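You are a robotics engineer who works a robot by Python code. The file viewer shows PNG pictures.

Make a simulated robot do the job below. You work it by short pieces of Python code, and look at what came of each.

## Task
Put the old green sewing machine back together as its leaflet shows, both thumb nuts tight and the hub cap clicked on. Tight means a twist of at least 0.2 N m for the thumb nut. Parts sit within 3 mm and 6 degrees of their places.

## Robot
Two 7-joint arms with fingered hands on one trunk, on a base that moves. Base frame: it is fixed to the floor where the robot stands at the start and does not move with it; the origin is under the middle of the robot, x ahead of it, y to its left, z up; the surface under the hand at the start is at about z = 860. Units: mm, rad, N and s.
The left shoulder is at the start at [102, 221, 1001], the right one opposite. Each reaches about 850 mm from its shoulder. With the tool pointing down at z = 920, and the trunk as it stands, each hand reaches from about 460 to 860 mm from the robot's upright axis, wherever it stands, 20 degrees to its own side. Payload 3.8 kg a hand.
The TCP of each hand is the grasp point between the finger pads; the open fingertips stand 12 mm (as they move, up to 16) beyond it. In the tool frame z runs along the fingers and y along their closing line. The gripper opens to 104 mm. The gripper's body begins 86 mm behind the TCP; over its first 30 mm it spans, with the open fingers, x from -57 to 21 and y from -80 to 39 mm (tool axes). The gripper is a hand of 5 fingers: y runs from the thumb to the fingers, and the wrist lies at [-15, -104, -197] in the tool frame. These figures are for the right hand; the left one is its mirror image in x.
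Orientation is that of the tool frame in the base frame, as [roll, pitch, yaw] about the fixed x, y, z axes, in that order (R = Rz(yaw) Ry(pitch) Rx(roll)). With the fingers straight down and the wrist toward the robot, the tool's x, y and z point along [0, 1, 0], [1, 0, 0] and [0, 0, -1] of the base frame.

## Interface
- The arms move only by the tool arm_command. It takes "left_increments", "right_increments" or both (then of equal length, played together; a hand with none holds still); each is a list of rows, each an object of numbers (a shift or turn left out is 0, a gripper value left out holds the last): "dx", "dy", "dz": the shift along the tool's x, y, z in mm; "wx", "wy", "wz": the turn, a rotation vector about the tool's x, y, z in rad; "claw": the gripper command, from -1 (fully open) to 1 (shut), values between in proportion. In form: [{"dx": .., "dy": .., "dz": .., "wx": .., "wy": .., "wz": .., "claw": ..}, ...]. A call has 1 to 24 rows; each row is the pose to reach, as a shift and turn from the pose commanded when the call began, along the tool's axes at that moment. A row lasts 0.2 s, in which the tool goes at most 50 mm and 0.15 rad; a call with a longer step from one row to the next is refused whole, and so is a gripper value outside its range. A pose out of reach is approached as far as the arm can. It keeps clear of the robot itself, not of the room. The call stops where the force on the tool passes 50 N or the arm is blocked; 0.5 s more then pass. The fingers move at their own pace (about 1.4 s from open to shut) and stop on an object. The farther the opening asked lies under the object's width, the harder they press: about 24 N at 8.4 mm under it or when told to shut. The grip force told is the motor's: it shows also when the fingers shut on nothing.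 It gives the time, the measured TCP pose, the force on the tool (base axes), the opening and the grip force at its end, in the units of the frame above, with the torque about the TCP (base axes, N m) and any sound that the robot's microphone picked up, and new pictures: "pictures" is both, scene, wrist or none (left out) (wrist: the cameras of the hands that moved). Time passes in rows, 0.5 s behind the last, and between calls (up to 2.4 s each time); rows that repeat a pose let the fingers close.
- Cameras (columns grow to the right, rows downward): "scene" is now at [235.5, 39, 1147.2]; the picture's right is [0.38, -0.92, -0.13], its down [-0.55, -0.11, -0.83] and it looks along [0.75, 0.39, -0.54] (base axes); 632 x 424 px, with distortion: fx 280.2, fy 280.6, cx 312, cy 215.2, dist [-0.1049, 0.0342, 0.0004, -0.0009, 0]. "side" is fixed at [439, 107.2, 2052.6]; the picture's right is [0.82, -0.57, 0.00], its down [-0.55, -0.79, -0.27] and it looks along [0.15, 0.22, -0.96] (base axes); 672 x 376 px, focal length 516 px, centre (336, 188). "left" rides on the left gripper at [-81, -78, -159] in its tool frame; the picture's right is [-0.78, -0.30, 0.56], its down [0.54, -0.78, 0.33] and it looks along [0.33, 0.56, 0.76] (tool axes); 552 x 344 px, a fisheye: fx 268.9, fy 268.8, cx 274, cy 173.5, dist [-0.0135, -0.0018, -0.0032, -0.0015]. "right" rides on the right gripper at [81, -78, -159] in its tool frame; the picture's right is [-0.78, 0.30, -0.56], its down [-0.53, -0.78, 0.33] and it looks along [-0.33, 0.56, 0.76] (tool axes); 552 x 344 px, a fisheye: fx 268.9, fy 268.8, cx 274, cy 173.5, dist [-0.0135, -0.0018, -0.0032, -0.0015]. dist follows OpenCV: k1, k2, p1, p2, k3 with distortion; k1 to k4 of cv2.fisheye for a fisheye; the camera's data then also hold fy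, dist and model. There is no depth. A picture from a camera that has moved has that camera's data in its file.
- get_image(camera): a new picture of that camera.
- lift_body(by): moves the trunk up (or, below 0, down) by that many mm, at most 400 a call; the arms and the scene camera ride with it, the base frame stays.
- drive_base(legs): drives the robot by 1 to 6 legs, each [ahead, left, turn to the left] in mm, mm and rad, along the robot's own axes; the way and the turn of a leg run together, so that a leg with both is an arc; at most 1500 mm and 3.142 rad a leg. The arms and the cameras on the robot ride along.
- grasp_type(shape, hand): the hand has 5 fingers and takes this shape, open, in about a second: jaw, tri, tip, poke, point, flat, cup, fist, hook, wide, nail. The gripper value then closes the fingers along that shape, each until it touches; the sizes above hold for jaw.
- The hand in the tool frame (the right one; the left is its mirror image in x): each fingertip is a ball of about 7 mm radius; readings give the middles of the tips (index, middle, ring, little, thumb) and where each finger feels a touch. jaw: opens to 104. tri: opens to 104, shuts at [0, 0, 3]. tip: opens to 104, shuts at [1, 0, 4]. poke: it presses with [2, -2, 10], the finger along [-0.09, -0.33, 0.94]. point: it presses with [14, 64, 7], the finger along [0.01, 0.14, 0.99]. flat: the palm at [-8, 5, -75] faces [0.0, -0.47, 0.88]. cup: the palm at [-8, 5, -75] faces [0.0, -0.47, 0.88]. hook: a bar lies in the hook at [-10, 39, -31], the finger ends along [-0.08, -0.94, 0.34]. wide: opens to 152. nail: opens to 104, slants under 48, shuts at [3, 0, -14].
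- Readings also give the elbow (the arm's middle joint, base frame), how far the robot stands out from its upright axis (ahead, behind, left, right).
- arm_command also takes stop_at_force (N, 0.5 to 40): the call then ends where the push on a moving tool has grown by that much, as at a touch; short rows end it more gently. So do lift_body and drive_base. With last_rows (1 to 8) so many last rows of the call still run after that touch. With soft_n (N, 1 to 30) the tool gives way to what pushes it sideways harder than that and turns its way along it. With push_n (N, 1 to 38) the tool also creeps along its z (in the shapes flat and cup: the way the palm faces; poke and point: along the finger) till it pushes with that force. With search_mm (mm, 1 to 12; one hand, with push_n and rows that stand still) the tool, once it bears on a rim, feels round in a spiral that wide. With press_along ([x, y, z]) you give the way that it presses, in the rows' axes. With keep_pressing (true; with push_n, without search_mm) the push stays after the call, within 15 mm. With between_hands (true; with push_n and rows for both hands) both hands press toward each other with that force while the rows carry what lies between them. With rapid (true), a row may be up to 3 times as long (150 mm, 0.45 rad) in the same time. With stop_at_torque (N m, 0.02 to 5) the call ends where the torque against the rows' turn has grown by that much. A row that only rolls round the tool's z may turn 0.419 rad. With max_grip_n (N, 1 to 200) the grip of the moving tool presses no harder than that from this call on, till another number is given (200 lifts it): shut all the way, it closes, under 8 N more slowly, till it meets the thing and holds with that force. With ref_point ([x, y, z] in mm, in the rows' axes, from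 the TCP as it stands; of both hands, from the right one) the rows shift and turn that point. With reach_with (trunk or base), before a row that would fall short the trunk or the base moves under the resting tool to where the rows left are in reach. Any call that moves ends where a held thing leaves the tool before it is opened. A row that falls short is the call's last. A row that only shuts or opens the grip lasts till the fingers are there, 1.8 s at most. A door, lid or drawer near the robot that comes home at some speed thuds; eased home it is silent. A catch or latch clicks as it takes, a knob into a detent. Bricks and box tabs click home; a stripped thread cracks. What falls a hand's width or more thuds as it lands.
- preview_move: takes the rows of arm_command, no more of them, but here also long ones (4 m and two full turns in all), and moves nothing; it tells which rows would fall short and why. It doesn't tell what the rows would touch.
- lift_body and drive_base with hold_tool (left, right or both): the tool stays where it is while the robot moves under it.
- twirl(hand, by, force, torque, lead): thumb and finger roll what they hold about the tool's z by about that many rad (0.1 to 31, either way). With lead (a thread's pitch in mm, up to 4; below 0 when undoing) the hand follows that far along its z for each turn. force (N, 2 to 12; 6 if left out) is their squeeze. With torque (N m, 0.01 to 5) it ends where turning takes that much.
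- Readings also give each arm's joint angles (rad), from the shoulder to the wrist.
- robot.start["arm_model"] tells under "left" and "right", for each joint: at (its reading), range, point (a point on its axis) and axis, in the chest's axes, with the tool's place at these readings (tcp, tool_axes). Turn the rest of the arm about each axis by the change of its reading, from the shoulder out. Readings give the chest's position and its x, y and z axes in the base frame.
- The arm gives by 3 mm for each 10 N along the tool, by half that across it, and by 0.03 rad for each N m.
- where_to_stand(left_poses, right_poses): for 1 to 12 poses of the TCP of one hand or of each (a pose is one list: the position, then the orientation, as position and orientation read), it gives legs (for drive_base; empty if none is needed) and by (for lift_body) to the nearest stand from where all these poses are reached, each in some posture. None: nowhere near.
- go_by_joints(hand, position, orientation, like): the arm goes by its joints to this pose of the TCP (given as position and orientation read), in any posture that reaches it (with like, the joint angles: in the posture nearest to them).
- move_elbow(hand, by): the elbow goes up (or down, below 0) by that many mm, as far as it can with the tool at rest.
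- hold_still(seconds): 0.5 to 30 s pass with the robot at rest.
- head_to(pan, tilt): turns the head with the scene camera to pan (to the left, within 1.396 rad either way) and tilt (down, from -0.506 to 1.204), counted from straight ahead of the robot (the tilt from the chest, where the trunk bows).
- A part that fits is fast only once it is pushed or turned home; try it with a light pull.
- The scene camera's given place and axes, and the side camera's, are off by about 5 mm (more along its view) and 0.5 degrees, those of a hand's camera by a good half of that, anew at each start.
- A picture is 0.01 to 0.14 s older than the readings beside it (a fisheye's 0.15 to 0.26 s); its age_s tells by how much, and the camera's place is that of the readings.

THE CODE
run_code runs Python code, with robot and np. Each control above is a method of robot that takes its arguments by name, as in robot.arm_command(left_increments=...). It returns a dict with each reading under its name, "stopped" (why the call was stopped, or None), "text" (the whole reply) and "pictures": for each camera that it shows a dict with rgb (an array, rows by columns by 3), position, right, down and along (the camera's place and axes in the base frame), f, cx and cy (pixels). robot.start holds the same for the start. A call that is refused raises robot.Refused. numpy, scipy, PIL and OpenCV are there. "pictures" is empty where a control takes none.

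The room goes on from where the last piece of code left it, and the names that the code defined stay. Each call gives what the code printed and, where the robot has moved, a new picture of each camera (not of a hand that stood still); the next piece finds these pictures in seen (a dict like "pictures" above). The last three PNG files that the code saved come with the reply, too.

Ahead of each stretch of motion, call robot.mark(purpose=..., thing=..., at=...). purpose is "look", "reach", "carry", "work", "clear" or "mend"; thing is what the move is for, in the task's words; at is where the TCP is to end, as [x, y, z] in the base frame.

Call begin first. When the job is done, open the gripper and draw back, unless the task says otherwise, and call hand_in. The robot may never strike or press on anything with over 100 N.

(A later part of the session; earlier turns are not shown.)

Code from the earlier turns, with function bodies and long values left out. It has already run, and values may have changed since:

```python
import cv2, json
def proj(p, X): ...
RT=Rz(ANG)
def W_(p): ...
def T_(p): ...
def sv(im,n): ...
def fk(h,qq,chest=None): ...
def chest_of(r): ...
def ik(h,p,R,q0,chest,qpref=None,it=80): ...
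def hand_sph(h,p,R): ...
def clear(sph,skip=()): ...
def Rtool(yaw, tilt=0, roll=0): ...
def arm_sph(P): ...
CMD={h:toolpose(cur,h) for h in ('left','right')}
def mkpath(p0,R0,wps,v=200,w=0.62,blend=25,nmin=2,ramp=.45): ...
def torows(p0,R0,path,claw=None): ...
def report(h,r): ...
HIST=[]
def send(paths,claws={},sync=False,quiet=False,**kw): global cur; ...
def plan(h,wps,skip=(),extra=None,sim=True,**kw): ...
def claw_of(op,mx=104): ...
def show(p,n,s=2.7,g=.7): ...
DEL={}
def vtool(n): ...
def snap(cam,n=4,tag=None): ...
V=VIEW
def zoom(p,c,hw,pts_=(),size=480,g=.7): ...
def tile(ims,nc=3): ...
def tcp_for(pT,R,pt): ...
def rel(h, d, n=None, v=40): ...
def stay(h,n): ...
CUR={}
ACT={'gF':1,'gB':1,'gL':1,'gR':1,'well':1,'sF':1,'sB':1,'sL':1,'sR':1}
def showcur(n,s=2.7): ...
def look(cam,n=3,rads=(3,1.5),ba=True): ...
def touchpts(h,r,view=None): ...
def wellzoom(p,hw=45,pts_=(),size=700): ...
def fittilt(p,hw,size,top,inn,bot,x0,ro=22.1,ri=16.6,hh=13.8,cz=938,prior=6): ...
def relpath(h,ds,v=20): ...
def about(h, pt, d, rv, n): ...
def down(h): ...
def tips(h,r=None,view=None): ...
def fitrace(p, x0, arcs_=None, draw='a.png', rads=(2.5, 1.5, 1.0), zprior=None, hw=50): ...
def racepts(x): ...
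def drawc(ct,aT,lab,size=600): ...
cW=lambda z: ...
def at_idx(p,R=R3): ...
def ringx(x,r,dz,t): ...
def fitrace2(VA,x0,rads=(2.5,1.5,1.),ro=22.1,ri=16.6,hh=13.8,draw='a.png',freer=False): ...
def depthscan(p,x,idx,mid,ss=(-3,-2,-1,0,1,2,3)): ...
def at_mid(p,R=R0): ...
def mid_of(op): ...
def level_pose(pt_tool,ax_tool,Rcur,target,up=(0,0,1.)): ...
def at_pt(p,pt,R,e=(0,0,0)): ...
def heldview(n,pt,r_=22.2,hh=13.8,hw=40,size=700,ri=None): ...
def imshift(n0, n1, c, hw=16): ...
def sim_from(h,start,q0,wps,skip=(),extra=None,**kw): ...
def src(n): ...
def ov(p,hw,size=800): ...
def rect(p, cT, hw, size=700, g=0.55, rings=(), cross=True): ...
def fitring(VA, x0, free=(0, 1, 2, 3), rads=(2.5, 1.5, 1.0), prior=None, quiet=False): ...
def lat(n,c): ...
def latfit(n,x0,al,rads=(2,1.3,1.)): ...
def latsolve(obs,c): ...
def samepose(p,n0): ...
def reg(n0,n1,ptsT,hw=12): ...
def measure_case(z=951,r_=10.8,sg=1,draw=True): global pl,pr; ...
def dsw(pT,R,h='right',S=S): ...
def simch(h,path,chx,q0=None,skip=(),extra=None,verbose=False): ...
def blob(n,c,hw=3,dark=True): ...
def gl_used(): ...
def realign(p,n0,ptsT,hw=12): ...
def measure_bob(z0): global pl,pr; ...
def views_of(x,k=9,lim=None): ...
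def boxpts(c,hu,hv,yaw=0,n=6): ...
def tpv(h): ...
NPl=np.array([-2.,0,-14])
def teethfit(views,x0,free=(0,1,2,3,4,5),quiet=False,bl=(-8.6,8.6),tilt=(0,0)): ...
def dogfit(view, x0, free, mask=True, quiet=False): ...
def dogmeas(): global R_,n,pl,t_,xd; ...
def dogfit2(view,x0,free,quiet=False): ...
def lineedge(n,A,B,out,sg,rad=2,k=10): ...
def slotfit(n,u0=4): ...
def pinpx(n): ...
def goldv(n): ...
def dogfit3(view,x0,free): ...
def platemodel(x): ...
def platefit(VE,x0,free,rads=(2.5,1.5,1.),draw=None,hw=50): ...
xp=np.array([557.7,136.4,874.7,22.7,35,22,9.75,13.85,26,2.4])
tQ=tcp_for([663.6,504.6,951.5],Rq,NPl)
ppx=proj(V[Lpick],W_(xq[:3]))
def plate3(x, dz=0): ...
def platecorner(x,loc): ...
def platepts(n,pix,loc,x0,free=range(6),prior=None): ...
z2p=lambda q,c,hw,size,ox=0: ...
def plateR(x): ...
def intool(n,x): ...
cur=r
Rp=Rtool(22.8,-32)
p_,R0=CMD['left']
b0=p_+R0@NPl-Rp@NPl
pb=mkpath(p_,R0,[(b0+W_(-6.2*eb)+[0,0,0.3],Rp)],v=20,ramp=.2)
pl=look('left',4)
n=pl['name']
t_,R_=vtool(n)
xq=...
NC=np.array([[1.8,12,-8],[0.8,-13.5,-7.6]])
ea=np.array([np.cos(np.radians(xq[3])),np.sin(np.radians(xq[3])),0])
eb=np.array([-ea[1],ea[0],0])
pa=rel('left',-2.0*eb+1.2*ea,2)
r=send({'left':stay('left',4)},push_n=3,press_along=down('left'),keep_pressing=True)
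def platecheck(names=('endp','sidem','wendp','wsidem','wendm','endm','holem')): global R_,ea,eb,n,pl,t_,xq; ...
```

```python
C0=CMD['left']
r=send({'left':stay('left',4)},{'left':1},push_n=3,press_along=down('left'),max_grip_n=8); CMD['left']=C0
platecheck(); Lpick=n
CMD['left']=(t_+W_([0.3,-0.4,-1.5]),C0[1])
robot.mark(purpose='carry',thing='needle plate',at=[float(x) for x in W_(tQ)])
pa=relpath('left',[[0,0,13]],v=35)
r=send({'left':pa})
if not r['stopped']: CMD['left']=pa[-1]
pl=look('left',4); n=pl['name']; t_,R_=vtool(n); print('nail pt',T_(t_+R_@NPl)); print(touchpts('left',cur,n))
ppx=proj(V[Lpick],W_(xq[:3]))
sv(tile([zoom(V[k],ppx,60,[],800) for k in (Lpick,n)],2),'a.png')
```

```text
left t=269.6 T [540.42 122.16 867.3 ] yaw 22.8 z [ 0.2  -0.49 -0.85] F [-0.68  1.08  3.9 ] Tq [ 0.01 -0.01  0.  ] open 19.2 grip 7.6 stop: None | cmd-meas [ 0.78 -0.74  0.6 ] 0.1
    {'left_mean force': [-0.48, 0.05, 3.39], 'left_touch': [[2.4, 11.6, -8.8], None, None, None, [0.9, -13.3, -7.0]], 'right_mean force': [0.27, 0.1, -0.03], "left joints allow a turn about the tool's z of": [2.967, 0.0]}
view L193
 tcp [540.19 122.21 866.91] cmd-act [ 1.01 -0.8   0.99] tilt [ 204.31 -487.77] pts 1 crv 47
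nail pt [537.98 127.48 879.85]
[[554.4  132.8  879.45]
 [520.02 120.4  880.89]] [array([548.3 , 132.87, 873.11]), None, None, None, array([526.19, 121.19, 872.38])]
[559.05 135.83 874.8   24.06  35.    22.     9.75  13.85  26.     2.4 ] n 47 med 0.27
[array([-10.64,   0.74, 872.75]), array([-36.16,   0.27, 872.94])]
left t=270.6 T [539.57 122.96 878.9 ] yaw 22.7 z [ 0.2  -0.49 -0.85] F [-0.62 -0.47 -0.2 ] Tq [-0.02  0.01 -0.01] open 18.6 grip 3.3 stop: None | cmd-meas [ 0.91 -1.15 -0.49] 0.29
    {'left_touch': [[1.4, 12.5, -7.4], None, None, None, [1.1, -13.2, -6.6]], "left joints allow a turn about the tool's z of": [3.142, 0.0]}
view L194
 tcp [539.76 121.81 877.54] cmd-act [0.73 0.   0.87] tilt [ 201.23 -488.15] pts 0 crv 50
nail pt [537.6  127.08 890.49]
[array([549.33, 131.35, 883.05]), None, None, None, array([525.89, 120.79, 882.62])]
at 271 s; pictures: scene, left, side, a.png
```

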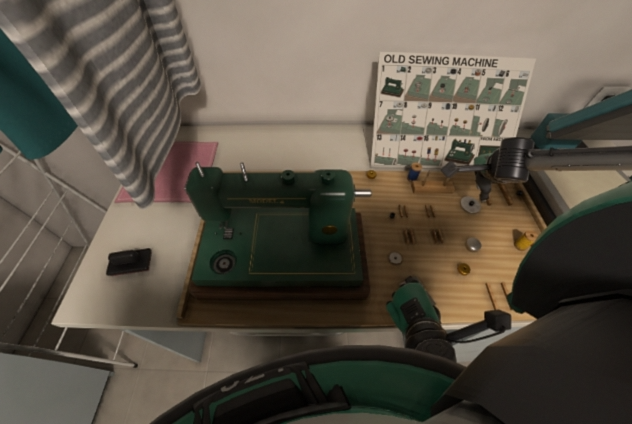

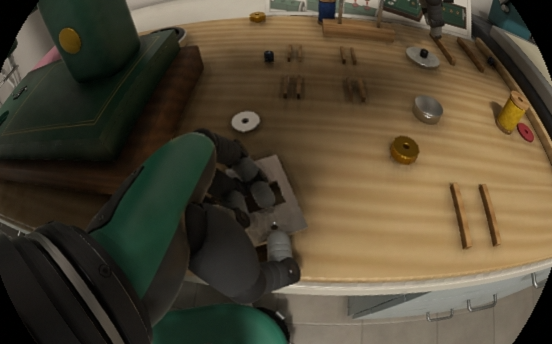

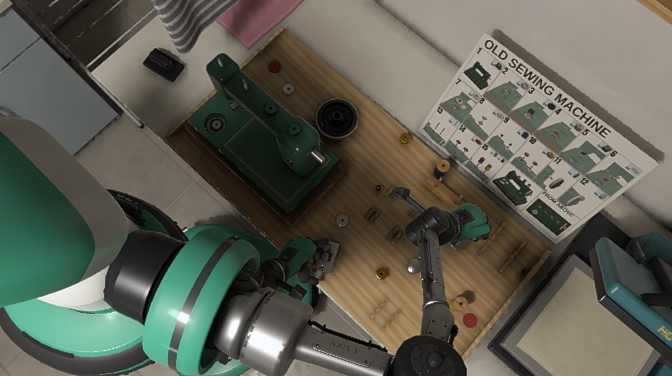

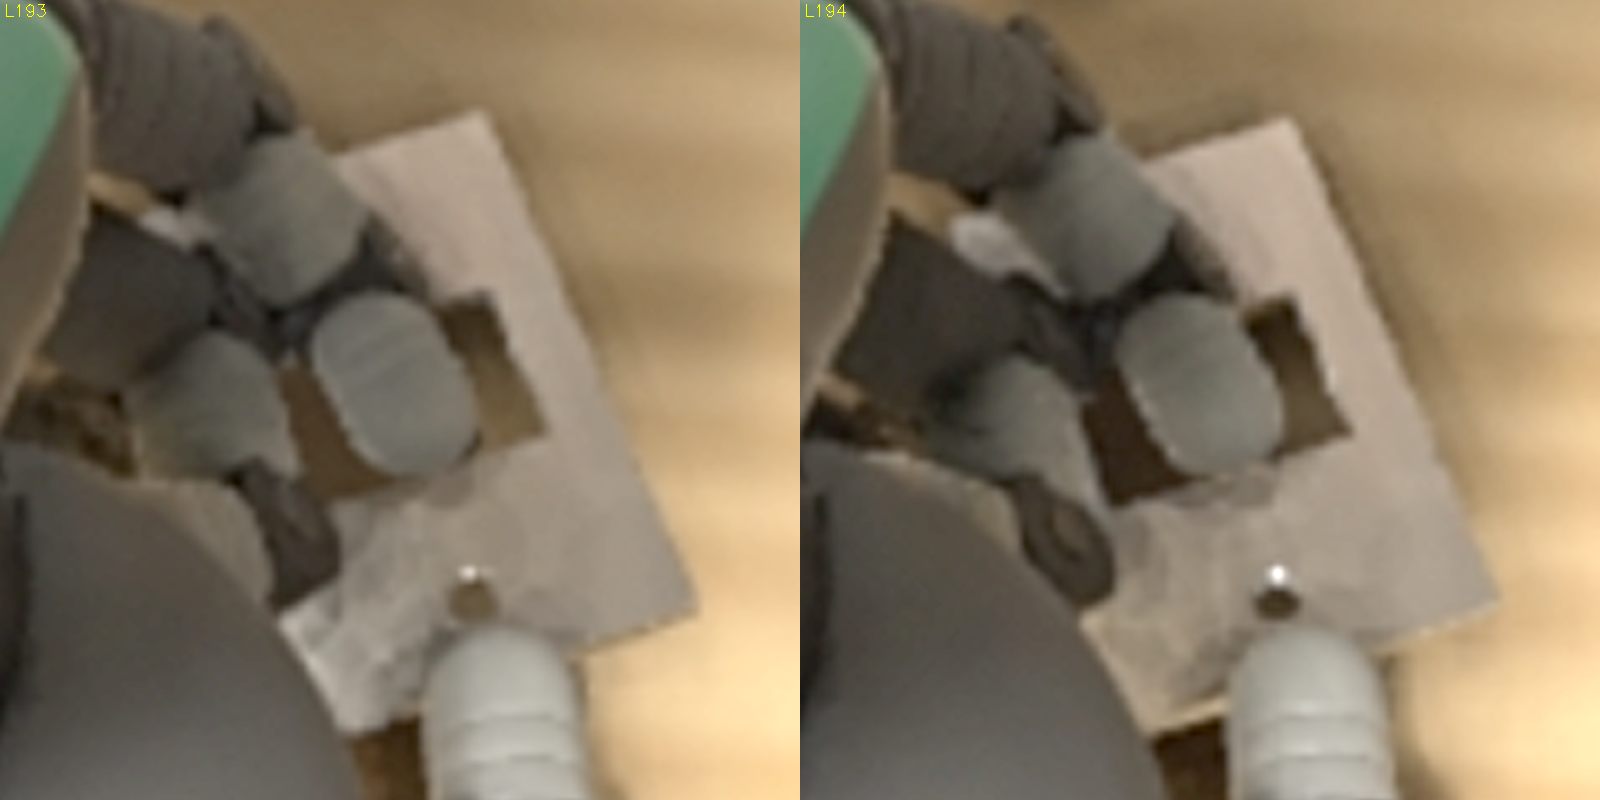

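```python
show(V['L194'],'a.png',2.4); print(xq); print(cur['text'][:1500])
```

```text
[559.05 135.83 874.8   24.06  35.    22.     9.75  13.85  26.     2.4 ]
clock: 270.6
left_position: [498.9, 239.5, 878.9]
left_orientation: [-3.138, 0.555, 2.192]
left_wrist_force: [-0.5, -0.6, -0.2]
left_torque: [-0.02, 0.01, -0.01]
left_opening: 18.6
left_finger_force: 3.3
left_shape: nail
left_fingertips: [[-3.0, 17.2, -12.9], [9.6, -3.4, -55.5], [24.3, -5.4, -63.8], [37.1, -6.0, -68.5], [-2.2, -19.3, -15.1]]
left_touch: [[1.4, 12.5, -7.4], -, -, -, [1.1, -13.2, -6.6]]
left_joint angles: [0.201, -0.195, -1.6, 1.443, -0.539, -1.239, 1.955]
left_elbow: [175.9, 553.6, 1047.9]
right_position: [787.6, 115.2, 934.0]
right_orientation: [-3.136, 0.351, 1.614]
right_wrist_force: [-0.4, -0.6, 0.3]
right_torque: [0.01, -0.01, -0.02]
right_opening: 25.9
right_finger_force: 0.0
right_shape: tip
right_fingertips: [[0.1, 20.9, 3.9], [-9.0, -4.3, -48.0], [-24.9, -6.2, -54.6], [-36.4, -8.6, -61.8], [-1.1, -20.0, 2.1]]
right_joint angles: [0.307, 1.674, -0.979, 1.892, 0.499, -0.895, 1.332]
right_elbow: [496.7, -12.9, 1331.9]
left joints allow a turn about the tool's z of: [3.142, 0.0]
trunk travel left (down, up): [-394.0, 62.0]
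robot x, y, heading: [194.1, 403.5, 0.571]
stands out: [397.0, 356.0, 339.0, 609.0]
chest position: [171.7, 390.6, 1324.9]
chest axes: [[0.8396, 0.5431, -0.0114], [-0.5431, 0.8397, 0.0003], [0.0097, 0.0059, 0.9999]]
head pan, tilt: [-0.351, 0.948]
at 271 s; pictures: a.png
```

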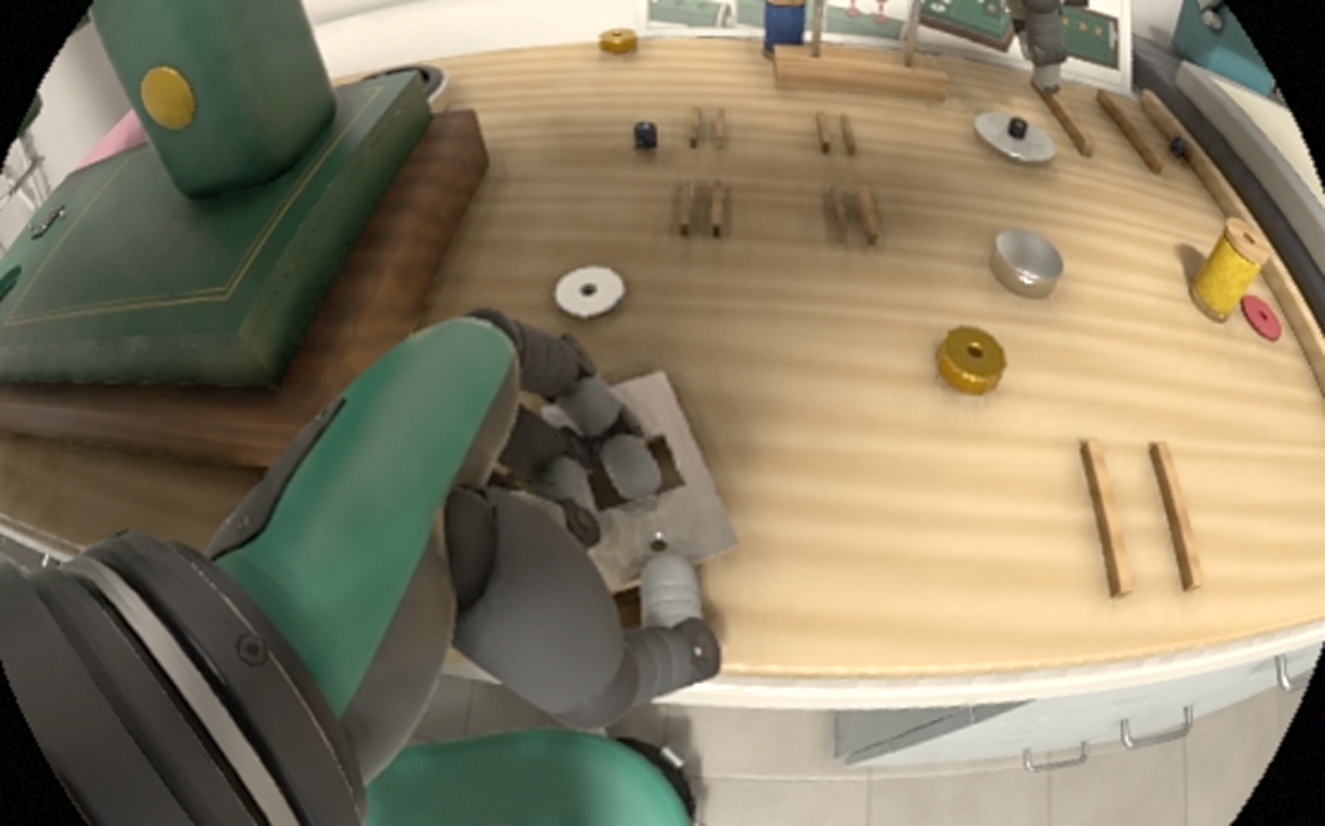

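```python
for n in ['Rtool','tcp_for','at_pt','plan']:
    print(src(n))
pi0,Ri0=intool('L193',[*xq[:4],0,0]); print(pi0,Ri0.round(3))
t_,R_=vtool('L194'); print(T_(t_), T_(t_+R_@pi0)); 
xl=np.array(xq); xl[:3]=T_(t_+R_@pi0)
E=platemodel(xl); P=np.vstack([E[k][0] for k in E])@RT.T
sv(zoom(V['L194'],proj(V['L194'],W_(xl[:3])),70,[P],900),'a.png')
```

```text
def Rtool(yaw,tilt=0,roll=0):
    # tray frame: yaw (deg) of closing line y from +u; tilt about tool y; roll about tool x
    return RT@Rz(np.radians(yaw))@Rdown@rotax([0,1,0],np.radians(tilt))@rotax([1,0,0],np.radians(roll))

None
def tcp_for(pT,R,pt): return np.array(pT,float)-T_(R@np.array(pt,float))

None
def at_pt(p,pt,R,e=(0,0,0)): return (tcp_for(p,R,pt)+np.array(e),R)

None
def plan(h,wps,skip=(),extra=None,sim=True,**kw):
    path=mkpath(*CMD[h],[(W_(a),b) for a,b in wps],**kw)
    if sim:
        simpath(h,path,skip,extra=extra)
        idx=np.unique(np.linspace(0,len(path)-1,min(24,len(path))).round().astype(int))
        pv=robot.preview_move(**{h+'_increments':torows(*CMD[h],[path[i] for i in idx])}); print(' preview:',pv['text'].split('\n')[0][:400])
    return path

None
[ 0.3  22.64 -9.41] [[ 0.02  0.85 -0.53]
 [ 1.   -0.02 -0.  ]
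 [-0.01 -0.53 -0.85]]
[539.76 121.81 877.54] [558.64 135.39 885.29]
at 271 s; pictures: a.png
```

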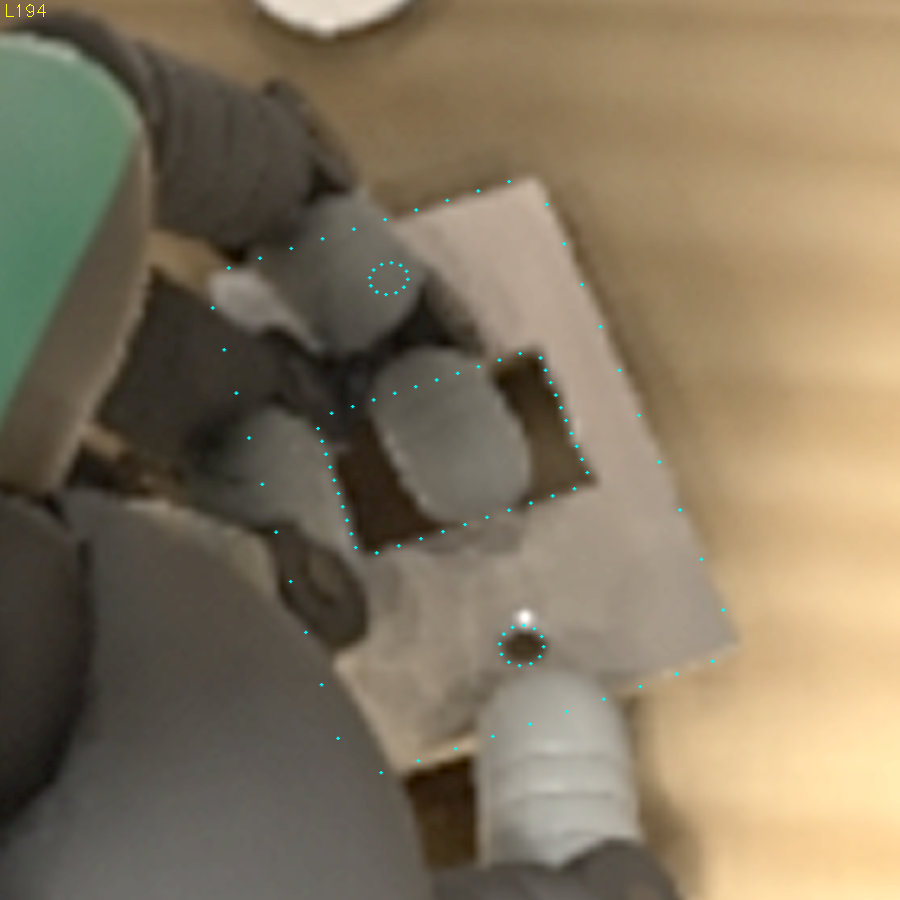

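```python
PEX=[list(pi0+Ri0@np.array([a,b,-1]))+[1.5] for a in (-35,0,35) for b in (-22,0,22)]
Rh=Rtool(88.74,-32)
pe=tcp_for([652,527,953],Rh,pi0); print(pe)
wps=[((545,135,935),Rtool(23,-32)),((570,215,968),Rtool(28,-32)),((588,340,975),Rtool(48,-32)),((600,470,968),Rtool(80,-32)),(pe+[-12,0,6],Rh),(pe,Rh)]
path=plan('left',wps,extra=PEX,v=130,w=.45,blend=20,ramp=.6)
ch=chest_of(cur)
qq=np.array(cur['left_joint angles'])
for i,(p,R) in enumerate(path):
    qq,o=ik('left',p,R,qq,ch); hs=hand_sph('left',p,R); e=np.array(PEX); ps=np.c_[e[:,:3]@R.T+p,e[:,3]]
    print(i,T_(p).round(),clear(hs),clear(ps),clear(arm_sph(fk('left',qq,ch)[2])),qq.round(2))
```

```text
[656.74 504.25 945.18]
 sim left rows 23 ik True hand (1.3, 'pillar', 34, 11) arm (104.5, 'pillar', 11, 22) jmargin 0.17 elbow [ 283.  602. 1042.] q [ 0.22  0.13 -0.98  1.85 -0.6  -1.8   2.2 ]
 preview: left hand would fall short: row 7, 8, 9, 10, 11, 12, 13, 14, 15, 16, 17, 18, 19, 20 (row 7: the arm would meet the robot's body; short by 20.0 mm and 0.017 rad; another posture of the arm reaches the last pose; with reach_with the robot looks for a place from which the rows are in reach)
0 [541. 123. 883.] (21.0, 'table', 20) (15.8, 'table', 2) (164.3, 'table', 11) [ 0.2  -0.19 -1.6   1.45 -0.54 -1.24  1.95]
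1 [542. 126. 895.] (33.4, 'table', 20) (28.2, 'table', 2) (173.5, 'table', 11) [ 0.21 -0.18 -1.59  1.5  -0.53 -1.27  1.93]
2 [543. 130. 915.] (43.2, 'plinth', 13) (48.7, 'table', 2) (185.7, 'bed', 11) [ 0.21 -0.17 -1.58  1.57 -0.51 -1.32  1.89]
3 [547. 141. 936.] (47.7, 'bed', 13) (56.0, 'plinth', 8) (193.9, 'bed', 11) [ 0.23 -0.16 -1.56  1.65 -0.49 -1.37  1.84]
4 [554. 162. 946.] (39.9, 'bed', 20) (46.2, 'bed', 8) (195.4, 'bed', 11) [ 0.24 -0.11 -1.53  1.73 -0.48 -1.4   1.82]
5 [561. 185. 956.] (31.0, 'bed', 20) (29.1, 'bed', 8) (197.5, 'bed', 11) [ 0.25 -0.06 -1.5   1.8  -0.46 -1.43  1.8 ]
6 [567. 208. 965.] (34.9, 'bed', 20) (27.8, 'bed', 8) (199.0, 'pillar', 11) [ 0.26 -0.02 -1.46  1.87 -0.45 -1.46  1.79]
7 [572. 232. 969.] (38.7, 'bed', 20) (29.5, 'pillar', 7) (197.6, 'pillar', 11) [ 0.25  0.03 -1.44  1.93 -0.46 -1.49  1.8 ]
8 [576. 257. 970.] (29.8, 'pillar', 15) (12.3, 'pillar', 6) (197.6, 'pillar', 11) [ 0.24  0.07 -1.41  1.97 -0.48 -1.52  1.82]
9 [580. 282. 972.] (28.5, 'pillar', 15) (4.5, 'pillar', 6) (197.0, 'pillar', 11) [ 0.23  0.1  -1.38  2.01 -0.49 -1.56  1.85]
10 [583. 307. 973.] (27.2, 'pillar', 15) (2.7, 'pillar', 6) (195.6, 'pillar', 11) [ 0.22  0.14 -1.35  2.05 -0.51 -1.59  1.87]
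11 [587. 332. 974.] (26.3, 'pillar', 15) (1.3, 'pillar', 6) (193.6, 'pillar', 11) [ 0.21  0.17 -1.32  2.08 -0.52 -1.61  1.9 ]
12 [589. 354. 974.] (34.8, 'pillar', 15) (22.3, 'pillar', 6) (191.6, 'pillar', 11) [ 0.2   0.19 -1.29  2.09 -0.54 -1.65  1.93]
13 [591. 375. 973.] (44.1, 'bed', 20) (28.2, 'pillar', 3) (189.1, 'pillar', 11) [ 0.18  0.21 -1.26  2.1  -0.57 -1.69  1.97]
14 [593. 395. 972.] (43.7, 'bed', 20) (35.3, 'bed', 5) (185.6, 'pillar', 11) [ 0.17  0.21 -1.23  2.1  -0.59 -1.72  2.01]
15 [595. 416. 971.] (42.7, 'bed', 24) (34.2, 'bed', 5) (181.3, 'pillar', 11) [ 0.16  0.22 -1.2   2.1  -0.61 -1.76  2.04]
16 [597. 436. 970.] (41.6, 'bed', 24) (33.1, 'bed', 2) (176.1, 'pillar', 11) [ 0.15  0.22 -1.17  2.1  -0.62 -1.79  2.08]
17 [599. 456. 969.] (40.4, 'bed', 24) (30.9, 'foot', 6) (170.1, 'pillar', 11) [ 0.14  0.22 -1.13  2.09 -0.64 -1.83  2.11]
18 [607. 475. 965.] (36.3, 'bed', 20) (24.6, 'foot', 6) (157.8, 'pillar', 11) [ 0.14  0.21 -1.08  2.06 -0.64 -1.84  2.14]
19 [626. 490. 958.] (26.8, 'bed', 20) (15.1, 'foot', 6) (136.2, 'pillar', 11) [ 0.17  0.18 -1.04  1.98 -0.62 -1.83  2.17]
20 [642. 501. 952.] (16.0, 'foot', 15) (13.9, 'foot', 3) (118.2, 'pillar', 11) [ 0.19  0.15 -1.    1.91 -0.61 -1.82  2.19]
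21 [653. 504. 947.] (6.5, 'foot', 15) (10.2, 'bed', 2) (108.0, 'pillar', 11) [ 0.21  0.13 -0.98  1.86 -0.61 -1.8   2.2 ]
22 [657. 504. 945.] (3.4, 'foot', 15) (8.5, 'bed', 2) (104.5, 'pillar', 11) [ 0.22  0.13 -0.98  1.85 -0.6  -1.8   2.2 ]
at 271 s; pictures: scene, side
```

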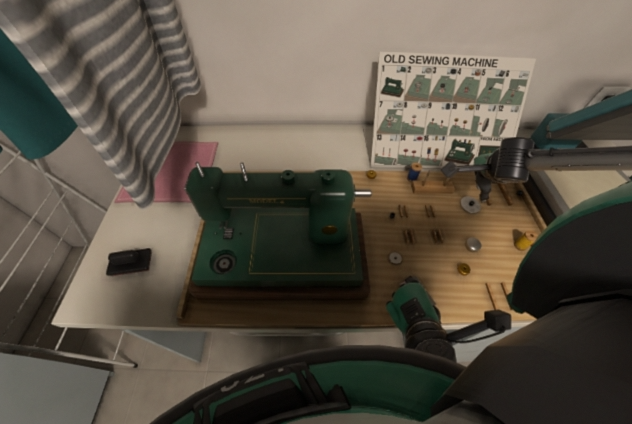

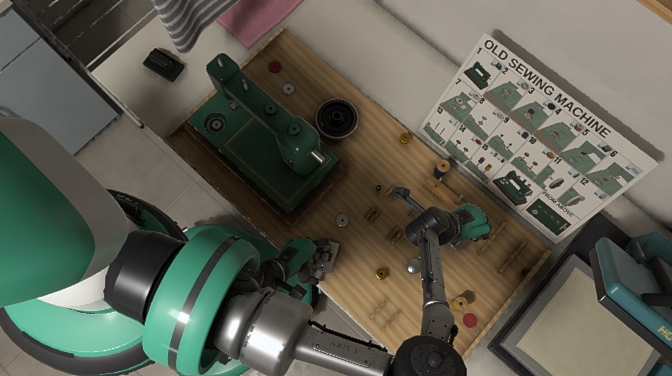

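```python
def trypath(h,wps,extra=None,**kw):
    print([ (np.round(a).tolist()) for a,b in wps]); return plan(h,wps,extra=extra,**kw)
end=[(pe+[-14,0,6],Rh),(pe,Rh)]
for wps in ([((555,135,930),Rtool(23,-32)),((575,200,962),Rtool(25,-32)),((590,340,970),Rtool(45,-32)),((595,480,965),Rtool(80,-32))],
            [((560,135,930),Rtool(30,-32)),((585,200,960),Rtool(45,-32)),((595,290,960),Rtool(70,-32)),((598,400,960),Rtool(80,-32)),((610,480,960),Rtool(85,-32))],
            [((560,135,930),Rtool(20,-32)),((570,200,960),Rtool(10,-32)),((570,290,960),Rtool(15,-32)),((580,400,960),Rtool(40,-32)),((610,480,960),Rtool(80,-32))],
            ):
    trypath('left',wps+end,extra=PEX,v=130,w=.45,blend=20,ramp=.6)
```

```text
[[555, 135, 930], [575, 200, 962], [590, 340, 970], [595, 480, 965], [643.0, 504.0, 951.0], [657.0, 504.0, 945.0]]
 sim left rows 23 ik True hand (-2.0, 'pillar', 34, 10) arm (104.4, 'pillar', 11, 22) jmargin 0.17 elbow [ 283.  603. 1042.] q [ 0.22  0.13 -0.99  1.85 -0.6  -1.8   2.2 ]
 preview: every row is in reach
[[560, 135, 930], [585, 200, 960], [595, 290, 960], [598, 400, 960], [610, 480, 960], [643.0, 504.0, 951.0], [657.0, 504.0, 945.0]]
 sim left rows 23 ik True hand (3.4, 'foot', 15, 22) arm (104.6, 'pillar', 11, 22) jmargin 0.13 elbow [ 278.  596. 1040.] q [ 0.19  0.11 -0.96  1.85 -0.63 -1.78  2.18]
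 preview: left hand would fall short: row 2, 3, 4, 5, 6 (row 2: the arm would meet the robot's body; short by 15.0 mm and 0.035 rad; another posture of the arm reaches the last pose; with reach_with the robot looks for a place from which the rows are in reach)
[[560, 135, 930], [570, 200, 960], [570, 290, 960], [580, 400, 960], [610, 480, 960], [643.0, 504.0, 951.0], [657.0, 504.0, 945.0]]
 sim left rows 27 ik True hand (3.4, 'foot', 15, 26) arm (104.3, 'pillar', 11, 26) jmargin 0.18 elbow [ 286.  607. 1043.] q [ 0.24  0.14 -1.    1.85 -0.58 -1.81  2.22]
 preview: every row is in reach
at 271 s; pictures: scene, side
```

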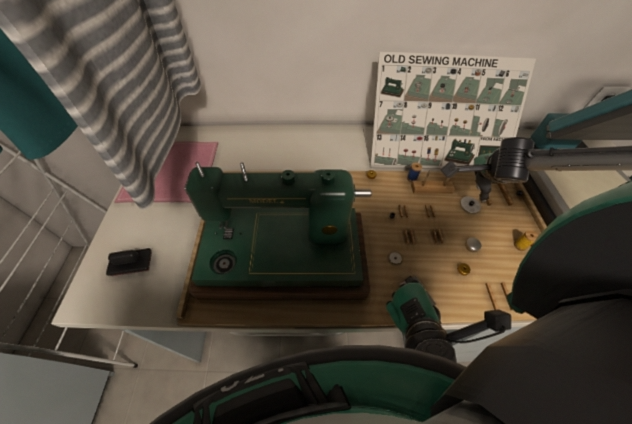

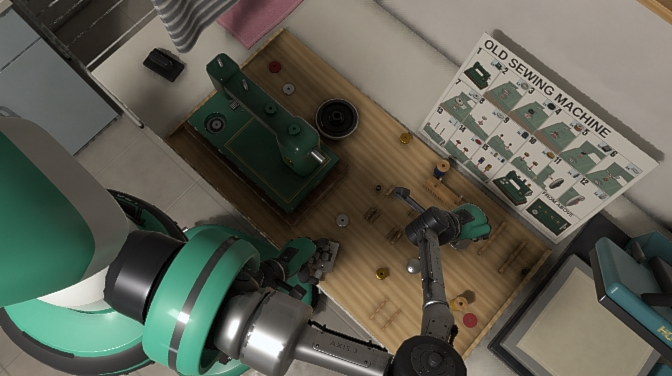

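```python
def pathclear(h,path,ex):
    e=np.array(ex); return [(clear(np.c_[e[:,:3]@R.T+p,e[:,3]])[:2],clear(hand_sph(h,p,R))[:2]) for p,R in path]
for u1,y1,y2 in ((565,20,22),(562,18,20),(566,15,18)):
    wps=[((555,135,930),Rtool(22,-32)),((u1,200,960),Rtool(y1,-32)),((u1,300,960),Rtool(y2,-32)),((578,400,960),Rtool(42,-32)),((610,480,960),Rtool(78,-32))]
    path=trypath('left',wps+end,extra=PEX,v=130,w=.45,blend=20,ramp=.6)
    pc=pathclear('left',path,PEX); print(sorted([a for a,b in pc if a[1]=='pillar'])[:2],sorted([a for a,b in pc if a[1]!='pillar'])[:4])
```

```text
[[555, 135, 930], [565, 200, 960], [565, 300, 960], [578, 400, 960], [610, 480, 960], [643.0, 504.0, 951.0], [657.0, 504.0, 945.0]]
 sim left rows 26 ik True hand (3.4, 'foot', 15, 25) arm (104.3, 'pillar', 11, 25) jmargin 0.18 elbow [ 287.  608. 1044.] q [ 0.24  0.14 -1.    1.85 -0.58 -1.81  2.22]
 preview: every row is in reach
[(11.2, 'pillar'), (13.4, 'pillar')] [(8.5, 'bed'), (10.0, 'bed'), (14.0, 'bed'), (15.2, 'foot')]
[[555, 135, 930], [562, 200, 960], [562, 300, 960], [578, 400, 960], [610, 480, 960], [643.0, 504.0, 951.0], [657.0, 504.0, 945.0]]
 sim left rows 26 ik True hand (3.4, 'foot', 15, 25) arm (104.3, 'pillar', 11, 25) jmargin 0.18 elbow [ 287.  608. 1044.] q [ 0.24  0.14 -1.    1.85 -0.57 -1.81  2.22]
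 preview: every row is in reach
[(12.7, 'pillar'), (15.4, 'pillar')] [(8.5, 'bed'), (10.0, 'bed'), (14.0, 'bed'), (15.5, 'foot')]
[[555, 135, 930], [566, 200, 960], [566, 300, 960], [578, 400, 960], [610, 480, 960], [643.0, 504.0, 951.0], [657.0, 504.0, 945.0]]
 sim left rows 27 ik True hand (3.4, 'foot', 15, 26) arm (104.3, 'pillar', 11, 26) jmargin 0.18 elbow [ 287.  607. 1043.] q [ 0.24  0.14 -1.    1.85 -0.58 -1.81  2.22]
 preview: every row is in reach
[(9.2, 'pillar'), (10.6, 'pillar')] [(8.5, 'bed'), (10.0, 'bed'), (13.9, 'bed'), (15.1, 'foot')]
at 271 s; pictures: scene, side
```

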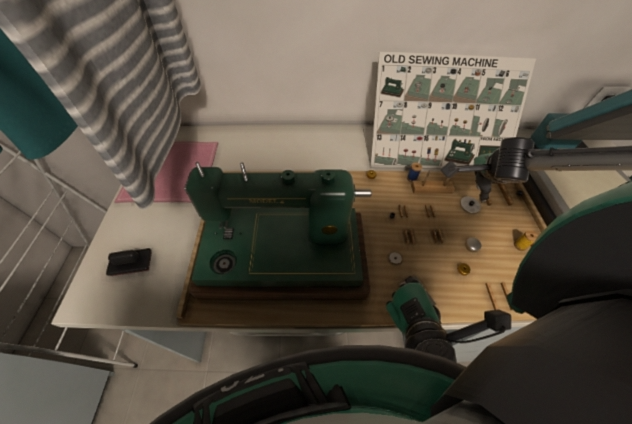

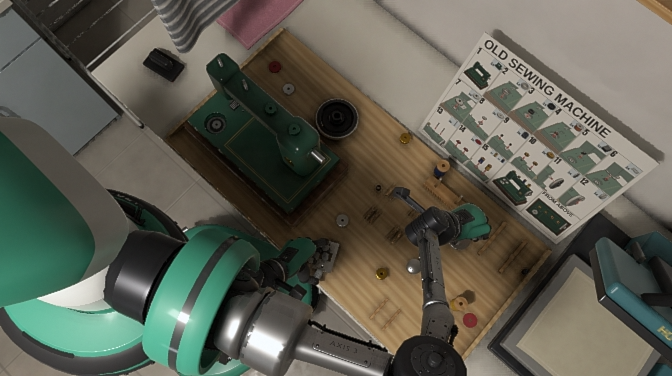

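```python
pe=tcp_for([640,527,956],Rh,pi0)
wps=[((553,135,930),Rtool(22,-32)),((559,200,960),Rtool(20,-32)),((559,300,960),Rtool(22,-32)),((576,400,960),Rtool(44,-32)),((610,480,958),Rtool(78,-32)),(pe,Rh)]
path=plan('left',wps,extra=PEX,v=130,w=.45,blend=20,ramp=.6)
pv=robot.preview_move(left_increments=torows(*CMD['left'],path[:24]))['text'].split('\n')[0]
print(pv)
if 'every row' in pv:
    robot.mark(purpose='carry',thing='needle plate',at=W_(pe).tolist())
    r=send({'left':path})
    if not r['stopped']: CMD['left']=path[-1]
    pl=look('left',4); show(pl,'a.png',2.4)
```

```text
sim left rows 25 ik True hand (11.5, 'bed', 30, 24) arm (115.1, 'pillar', 11, 24) jmargin 0.17 elbow [ 279.  612. 1042.] q [ 0.22  0.16 -1.01  1.89 -0.58 -1.83  2.22]
 preview: every row is in reach
every row is in reach
left t=273.5 T [564.67 341.64 958.5 ] yaw 30.0 z [ 0.26 -0.46 -0.85] F [ 0.01  0.51 -0.6 ] Tq [0.01 0.02 0.03] open 19.1 grip 4.0 stop: None | cmd-meas [ 0.8  -3.61  1.5 ] 0.47
    {'left_touch': [[2.2, 12.1, -7.6], None, None, None, [2.2, -12.5, -5.9]], "left joints allow a turn about the tool's z of": [6.283, -0.873]}
left t=276.4 T [644.73 505.27 948.1 ] yaw 88.7 z [ 0.53 -0.01 -0.85] F [-0.28 -0.35 -1.  ] Tq [-0.02  0.01 -0.02] open 19.0 grip 3.9 stop: None | cmd-meas [ 0.02 -1.02  0.08] 0.25
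    {'left_touch': [[2.1, 11.4, -7.8], None, None, None, [2.1, -12.9, -7.4]], "left joints allow a turn about the tool's z of": [6.283, -0.698]}
view L195
 tcp [644.94 503.82 948.79] cmd-act [-0.2   0.43 -0.61] tilt [526.89 -11.18] pts 0 crv 10
at 276 s; pictures: scene, left, side, a.png
```

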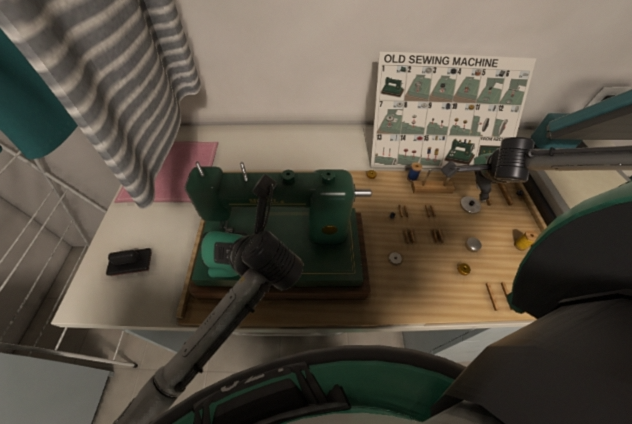

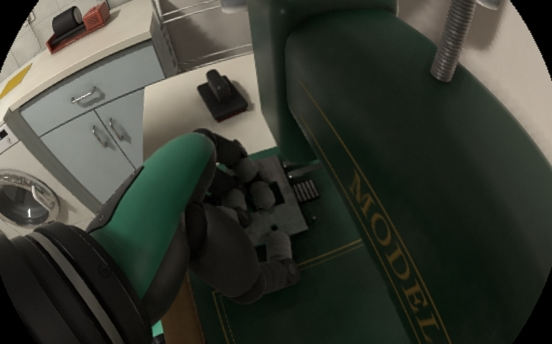

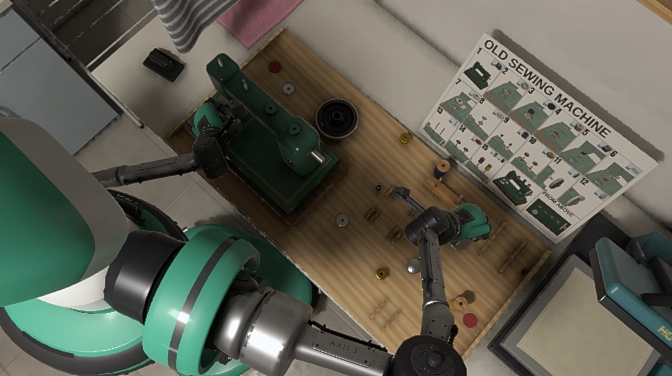

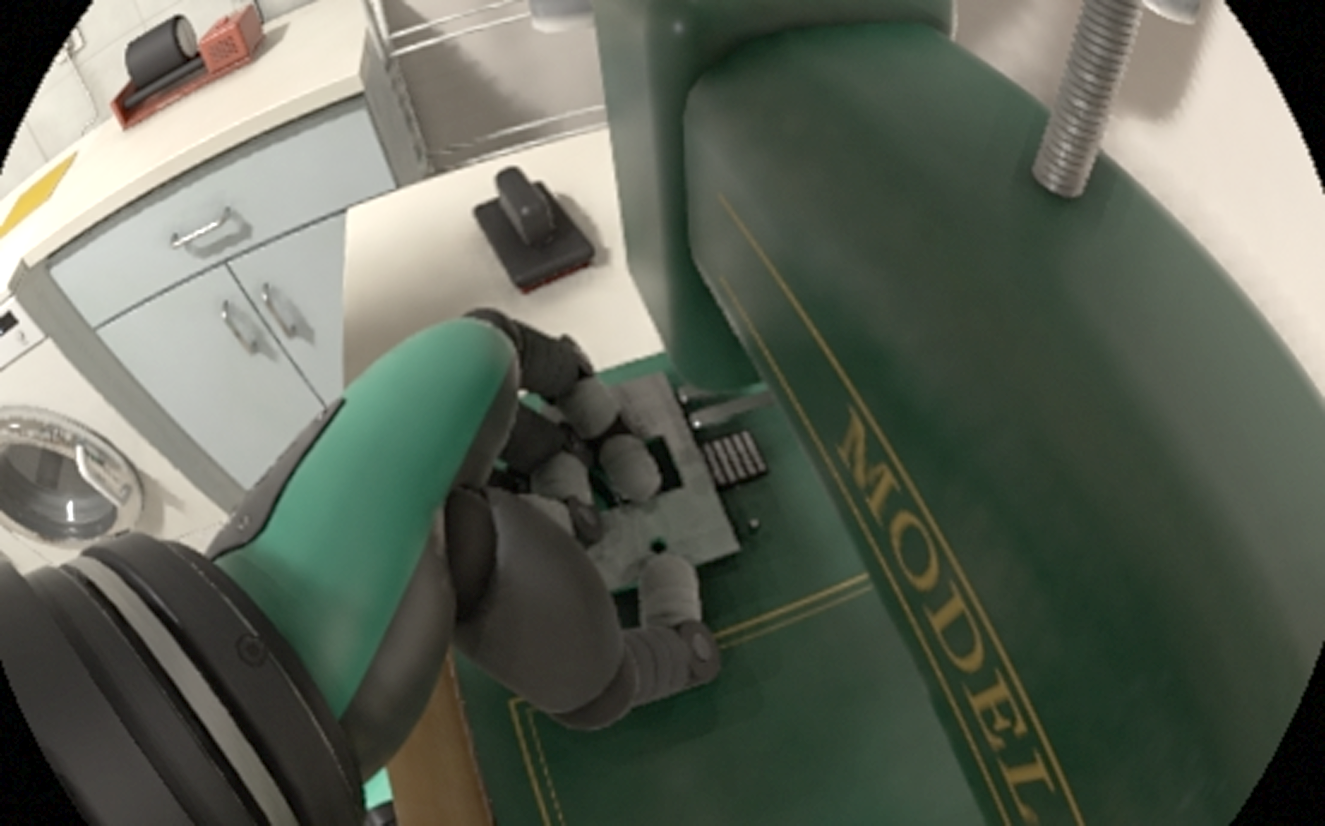

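```python
n='L195'; t_,R_=vtool(n)
def plate_from_tool(n,pi,Ri):
    t_,R_=vtool(n); c=T_(t_+R_@pi); Rm=RT.T@R_@Ri
    return np.r_[c,np.degrees(np.arctan2(Rm[1,0],Rm[0,0])),np.degrees(np.arcsin(Rm[2,1])),np.degrees(np.arcsin(Rm[2,0]))]
xp_=plate_from_tool(n,pi0,Ri0); print(xp_)
xl=np.array(xq); xl[:4]=xp_[:4]
E=platemodel(xl); P=np.vstack([E[k][0] for k in E])@RT.T
PINS=np.array([[669.6,501,947.45],[669.6,553,947.45],[669.6,501,941.95],[669.6,553,941.95]])
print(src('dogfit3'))
pl=snap('left',8)
sv(zoom(pl,proj(V[n],W_([655,527,950])),55,[P,PINS@RT.T],1000,g=.6),'a.png')
```

```text
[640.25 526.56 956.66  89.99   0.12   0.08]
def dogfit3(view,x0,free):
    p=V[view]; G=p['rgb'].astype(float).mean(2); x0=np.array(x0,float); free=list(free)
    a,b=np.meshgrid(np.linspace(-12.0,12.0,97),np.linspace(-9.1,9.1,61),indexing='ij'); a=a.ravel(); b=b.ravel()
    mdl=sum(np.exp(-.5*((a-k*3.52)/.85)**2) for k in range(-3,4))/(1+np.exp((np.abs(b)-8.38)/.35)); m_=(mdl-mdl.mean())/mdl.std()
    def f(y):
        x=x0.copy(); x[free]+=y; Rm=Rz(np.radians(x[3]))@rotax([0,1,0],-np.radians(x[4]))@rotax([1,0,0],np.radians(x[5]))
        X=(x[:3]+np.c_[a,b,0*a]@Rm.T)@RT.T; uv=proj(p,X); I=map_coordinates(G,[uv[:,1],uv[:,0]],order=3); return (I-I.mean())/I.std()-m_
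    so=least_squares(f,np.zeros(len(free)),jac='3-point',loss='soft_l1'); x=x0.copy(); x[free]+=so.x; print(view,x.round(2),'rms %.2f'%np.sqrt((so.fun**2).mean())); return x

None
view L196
at 276 s; pictures: a.png
```

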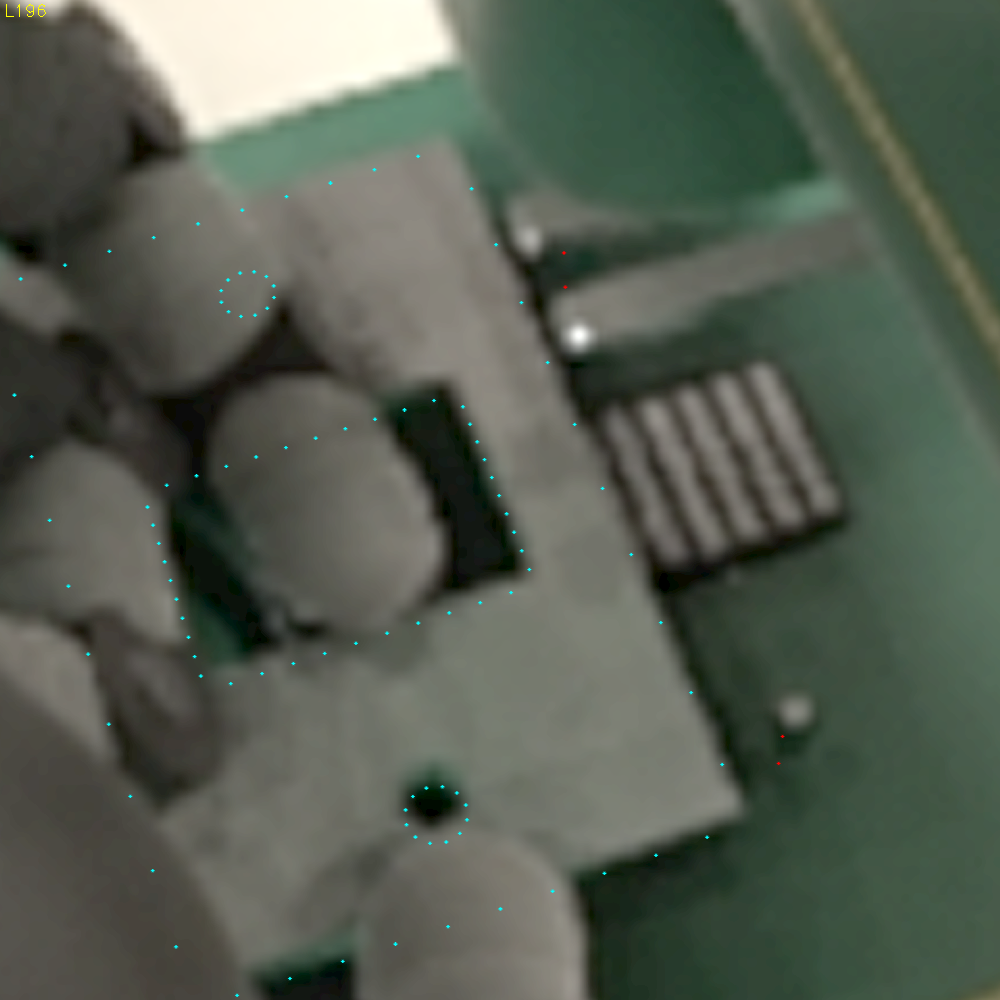

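```python
n='L196'; DEL[n]=DEL['L195'].copy()
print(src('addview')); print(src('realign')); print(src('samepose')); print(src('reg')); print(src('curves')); print(ACT if len(str(ACT))<1500 else list(ACT))
print(T_(np.array(V[n]['position'])),T_(np.array(V['L195']['position'])))
```

```text
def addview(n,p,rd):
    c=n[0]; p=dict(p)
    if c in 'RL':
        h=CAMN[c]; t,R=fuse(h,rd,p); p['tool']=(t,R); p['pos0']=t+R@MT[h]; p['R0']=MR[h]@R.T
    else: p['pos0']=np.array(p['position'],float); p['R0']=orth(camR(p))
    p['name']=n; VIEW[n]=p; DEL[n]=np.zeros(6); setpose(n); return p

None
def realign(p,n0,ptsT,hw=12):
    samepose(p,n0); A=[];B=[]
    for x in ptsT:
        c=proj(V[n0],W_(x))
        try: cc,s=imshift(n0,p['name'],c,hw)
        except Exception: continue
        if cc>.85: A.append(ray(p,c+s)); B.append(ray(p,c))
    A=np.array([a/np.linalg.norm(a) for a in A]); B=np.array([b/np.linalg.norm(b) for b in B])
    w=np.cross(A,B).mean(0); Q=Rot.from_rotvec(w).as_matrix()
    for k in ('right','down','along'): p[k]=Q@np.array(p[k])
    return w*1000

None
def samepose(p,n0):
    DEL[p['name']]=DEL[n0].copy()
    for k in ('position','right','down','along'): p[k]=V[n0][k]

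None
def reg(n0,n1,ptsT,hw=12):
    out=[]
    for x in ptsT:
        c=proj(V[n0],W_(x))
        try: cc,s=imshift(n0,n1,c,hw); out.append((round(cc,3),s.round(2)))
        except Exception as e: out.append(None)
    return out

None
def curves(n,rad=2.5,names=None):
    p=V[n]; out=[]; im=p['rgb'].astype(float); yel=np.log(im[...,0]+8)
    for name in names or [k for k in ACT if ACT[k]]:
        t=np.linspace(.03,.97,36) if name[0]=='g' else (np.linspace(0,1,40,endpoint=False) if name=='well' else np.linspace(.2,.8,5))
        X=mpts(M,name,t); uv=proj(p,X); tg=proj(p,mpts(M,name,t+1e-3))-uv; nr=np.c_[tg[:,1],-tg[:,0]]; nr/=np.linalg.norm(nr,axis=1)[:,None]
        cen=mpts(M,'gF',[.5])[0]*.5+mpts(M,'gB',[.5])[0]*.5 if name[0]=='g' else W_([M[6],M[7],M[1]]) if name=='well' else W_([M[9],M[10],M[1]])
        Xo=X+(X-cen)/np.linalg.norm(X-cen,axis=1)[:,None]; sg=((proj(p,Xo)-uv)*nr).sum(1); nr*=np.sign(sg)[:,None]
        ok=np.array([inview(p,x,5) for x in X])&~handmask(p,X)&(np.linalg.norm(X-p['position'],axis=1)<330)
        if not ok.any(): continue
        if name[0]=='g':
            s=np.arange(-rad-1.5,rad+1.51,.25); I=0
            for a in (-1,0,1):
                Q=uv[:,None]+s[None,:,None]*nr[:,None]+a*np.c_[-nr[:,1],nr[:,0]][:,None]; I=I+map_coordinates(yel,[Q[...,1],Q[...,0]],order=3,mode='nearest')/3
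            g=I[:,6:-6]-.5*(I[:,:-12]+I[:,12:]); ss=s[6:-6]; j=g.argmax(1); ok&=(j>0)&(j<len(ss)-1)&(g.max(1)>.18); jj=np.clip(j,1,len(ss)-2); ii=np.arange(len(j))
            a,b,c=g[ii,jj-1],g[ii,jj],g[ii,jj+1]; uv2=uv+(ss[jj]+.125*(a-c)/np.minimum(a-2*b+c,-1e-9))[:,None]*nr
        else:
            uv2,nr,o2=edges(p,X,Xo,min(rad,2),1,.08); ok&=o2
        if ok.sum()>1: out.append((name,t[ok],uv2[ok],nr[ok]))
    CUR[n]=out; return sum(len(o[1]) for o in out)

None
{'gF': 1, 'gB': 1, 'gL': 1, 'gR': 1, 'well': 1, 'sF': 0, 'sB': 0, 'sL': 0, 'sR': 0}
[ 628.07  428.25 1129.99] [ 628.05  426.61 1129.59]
at 276 s; pictures: none, as the robot has not moved
```

```python
samepose(V['L196'],'L195')
n='L196'
a=rect(V[n],[669.5,527,945.3],36,800,rings=[(2,0,-26),(2,0,26)])
k=799/72
for du,dv in ((12.3,8.4),(12.3,-8.4),(-12.3,8.4),(-12.3,-8.4)): cv2.circle(a,(int(399.5-k*dv),int(399.5-k*du)),2,(255,0,255),-1)
b=rect(V[n],[669.6,501,947],8,800,rings=[2])
sv(np.hstack([a,b]),'a.png')
x2=platefit({n:['endp','endm','sidem','wendm','wendp','wsidem','wsidep','holem']},xl,(0,1,3),draw='b.png',hw=55)
x3=platefit({n:['endp','endm','sidem','wendm','wendp','wsidem','wsidep','holem']},x2,(0,1,2,3))
print([c[0]+str(len(c[1])) for c in CUR['L195']])
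```

```text
[640.49 526.35 956.66  89.89  35.    22.     9.75  13.85  26.     2.4 ] n 51 med 0.28
[640.55 526.48 956.37  89.9   35.    22.     9.75  13.85  26.     2.4 ] n 51 med 0.31
['gL10']
at 276 s; pictures: a.png, b.png
```

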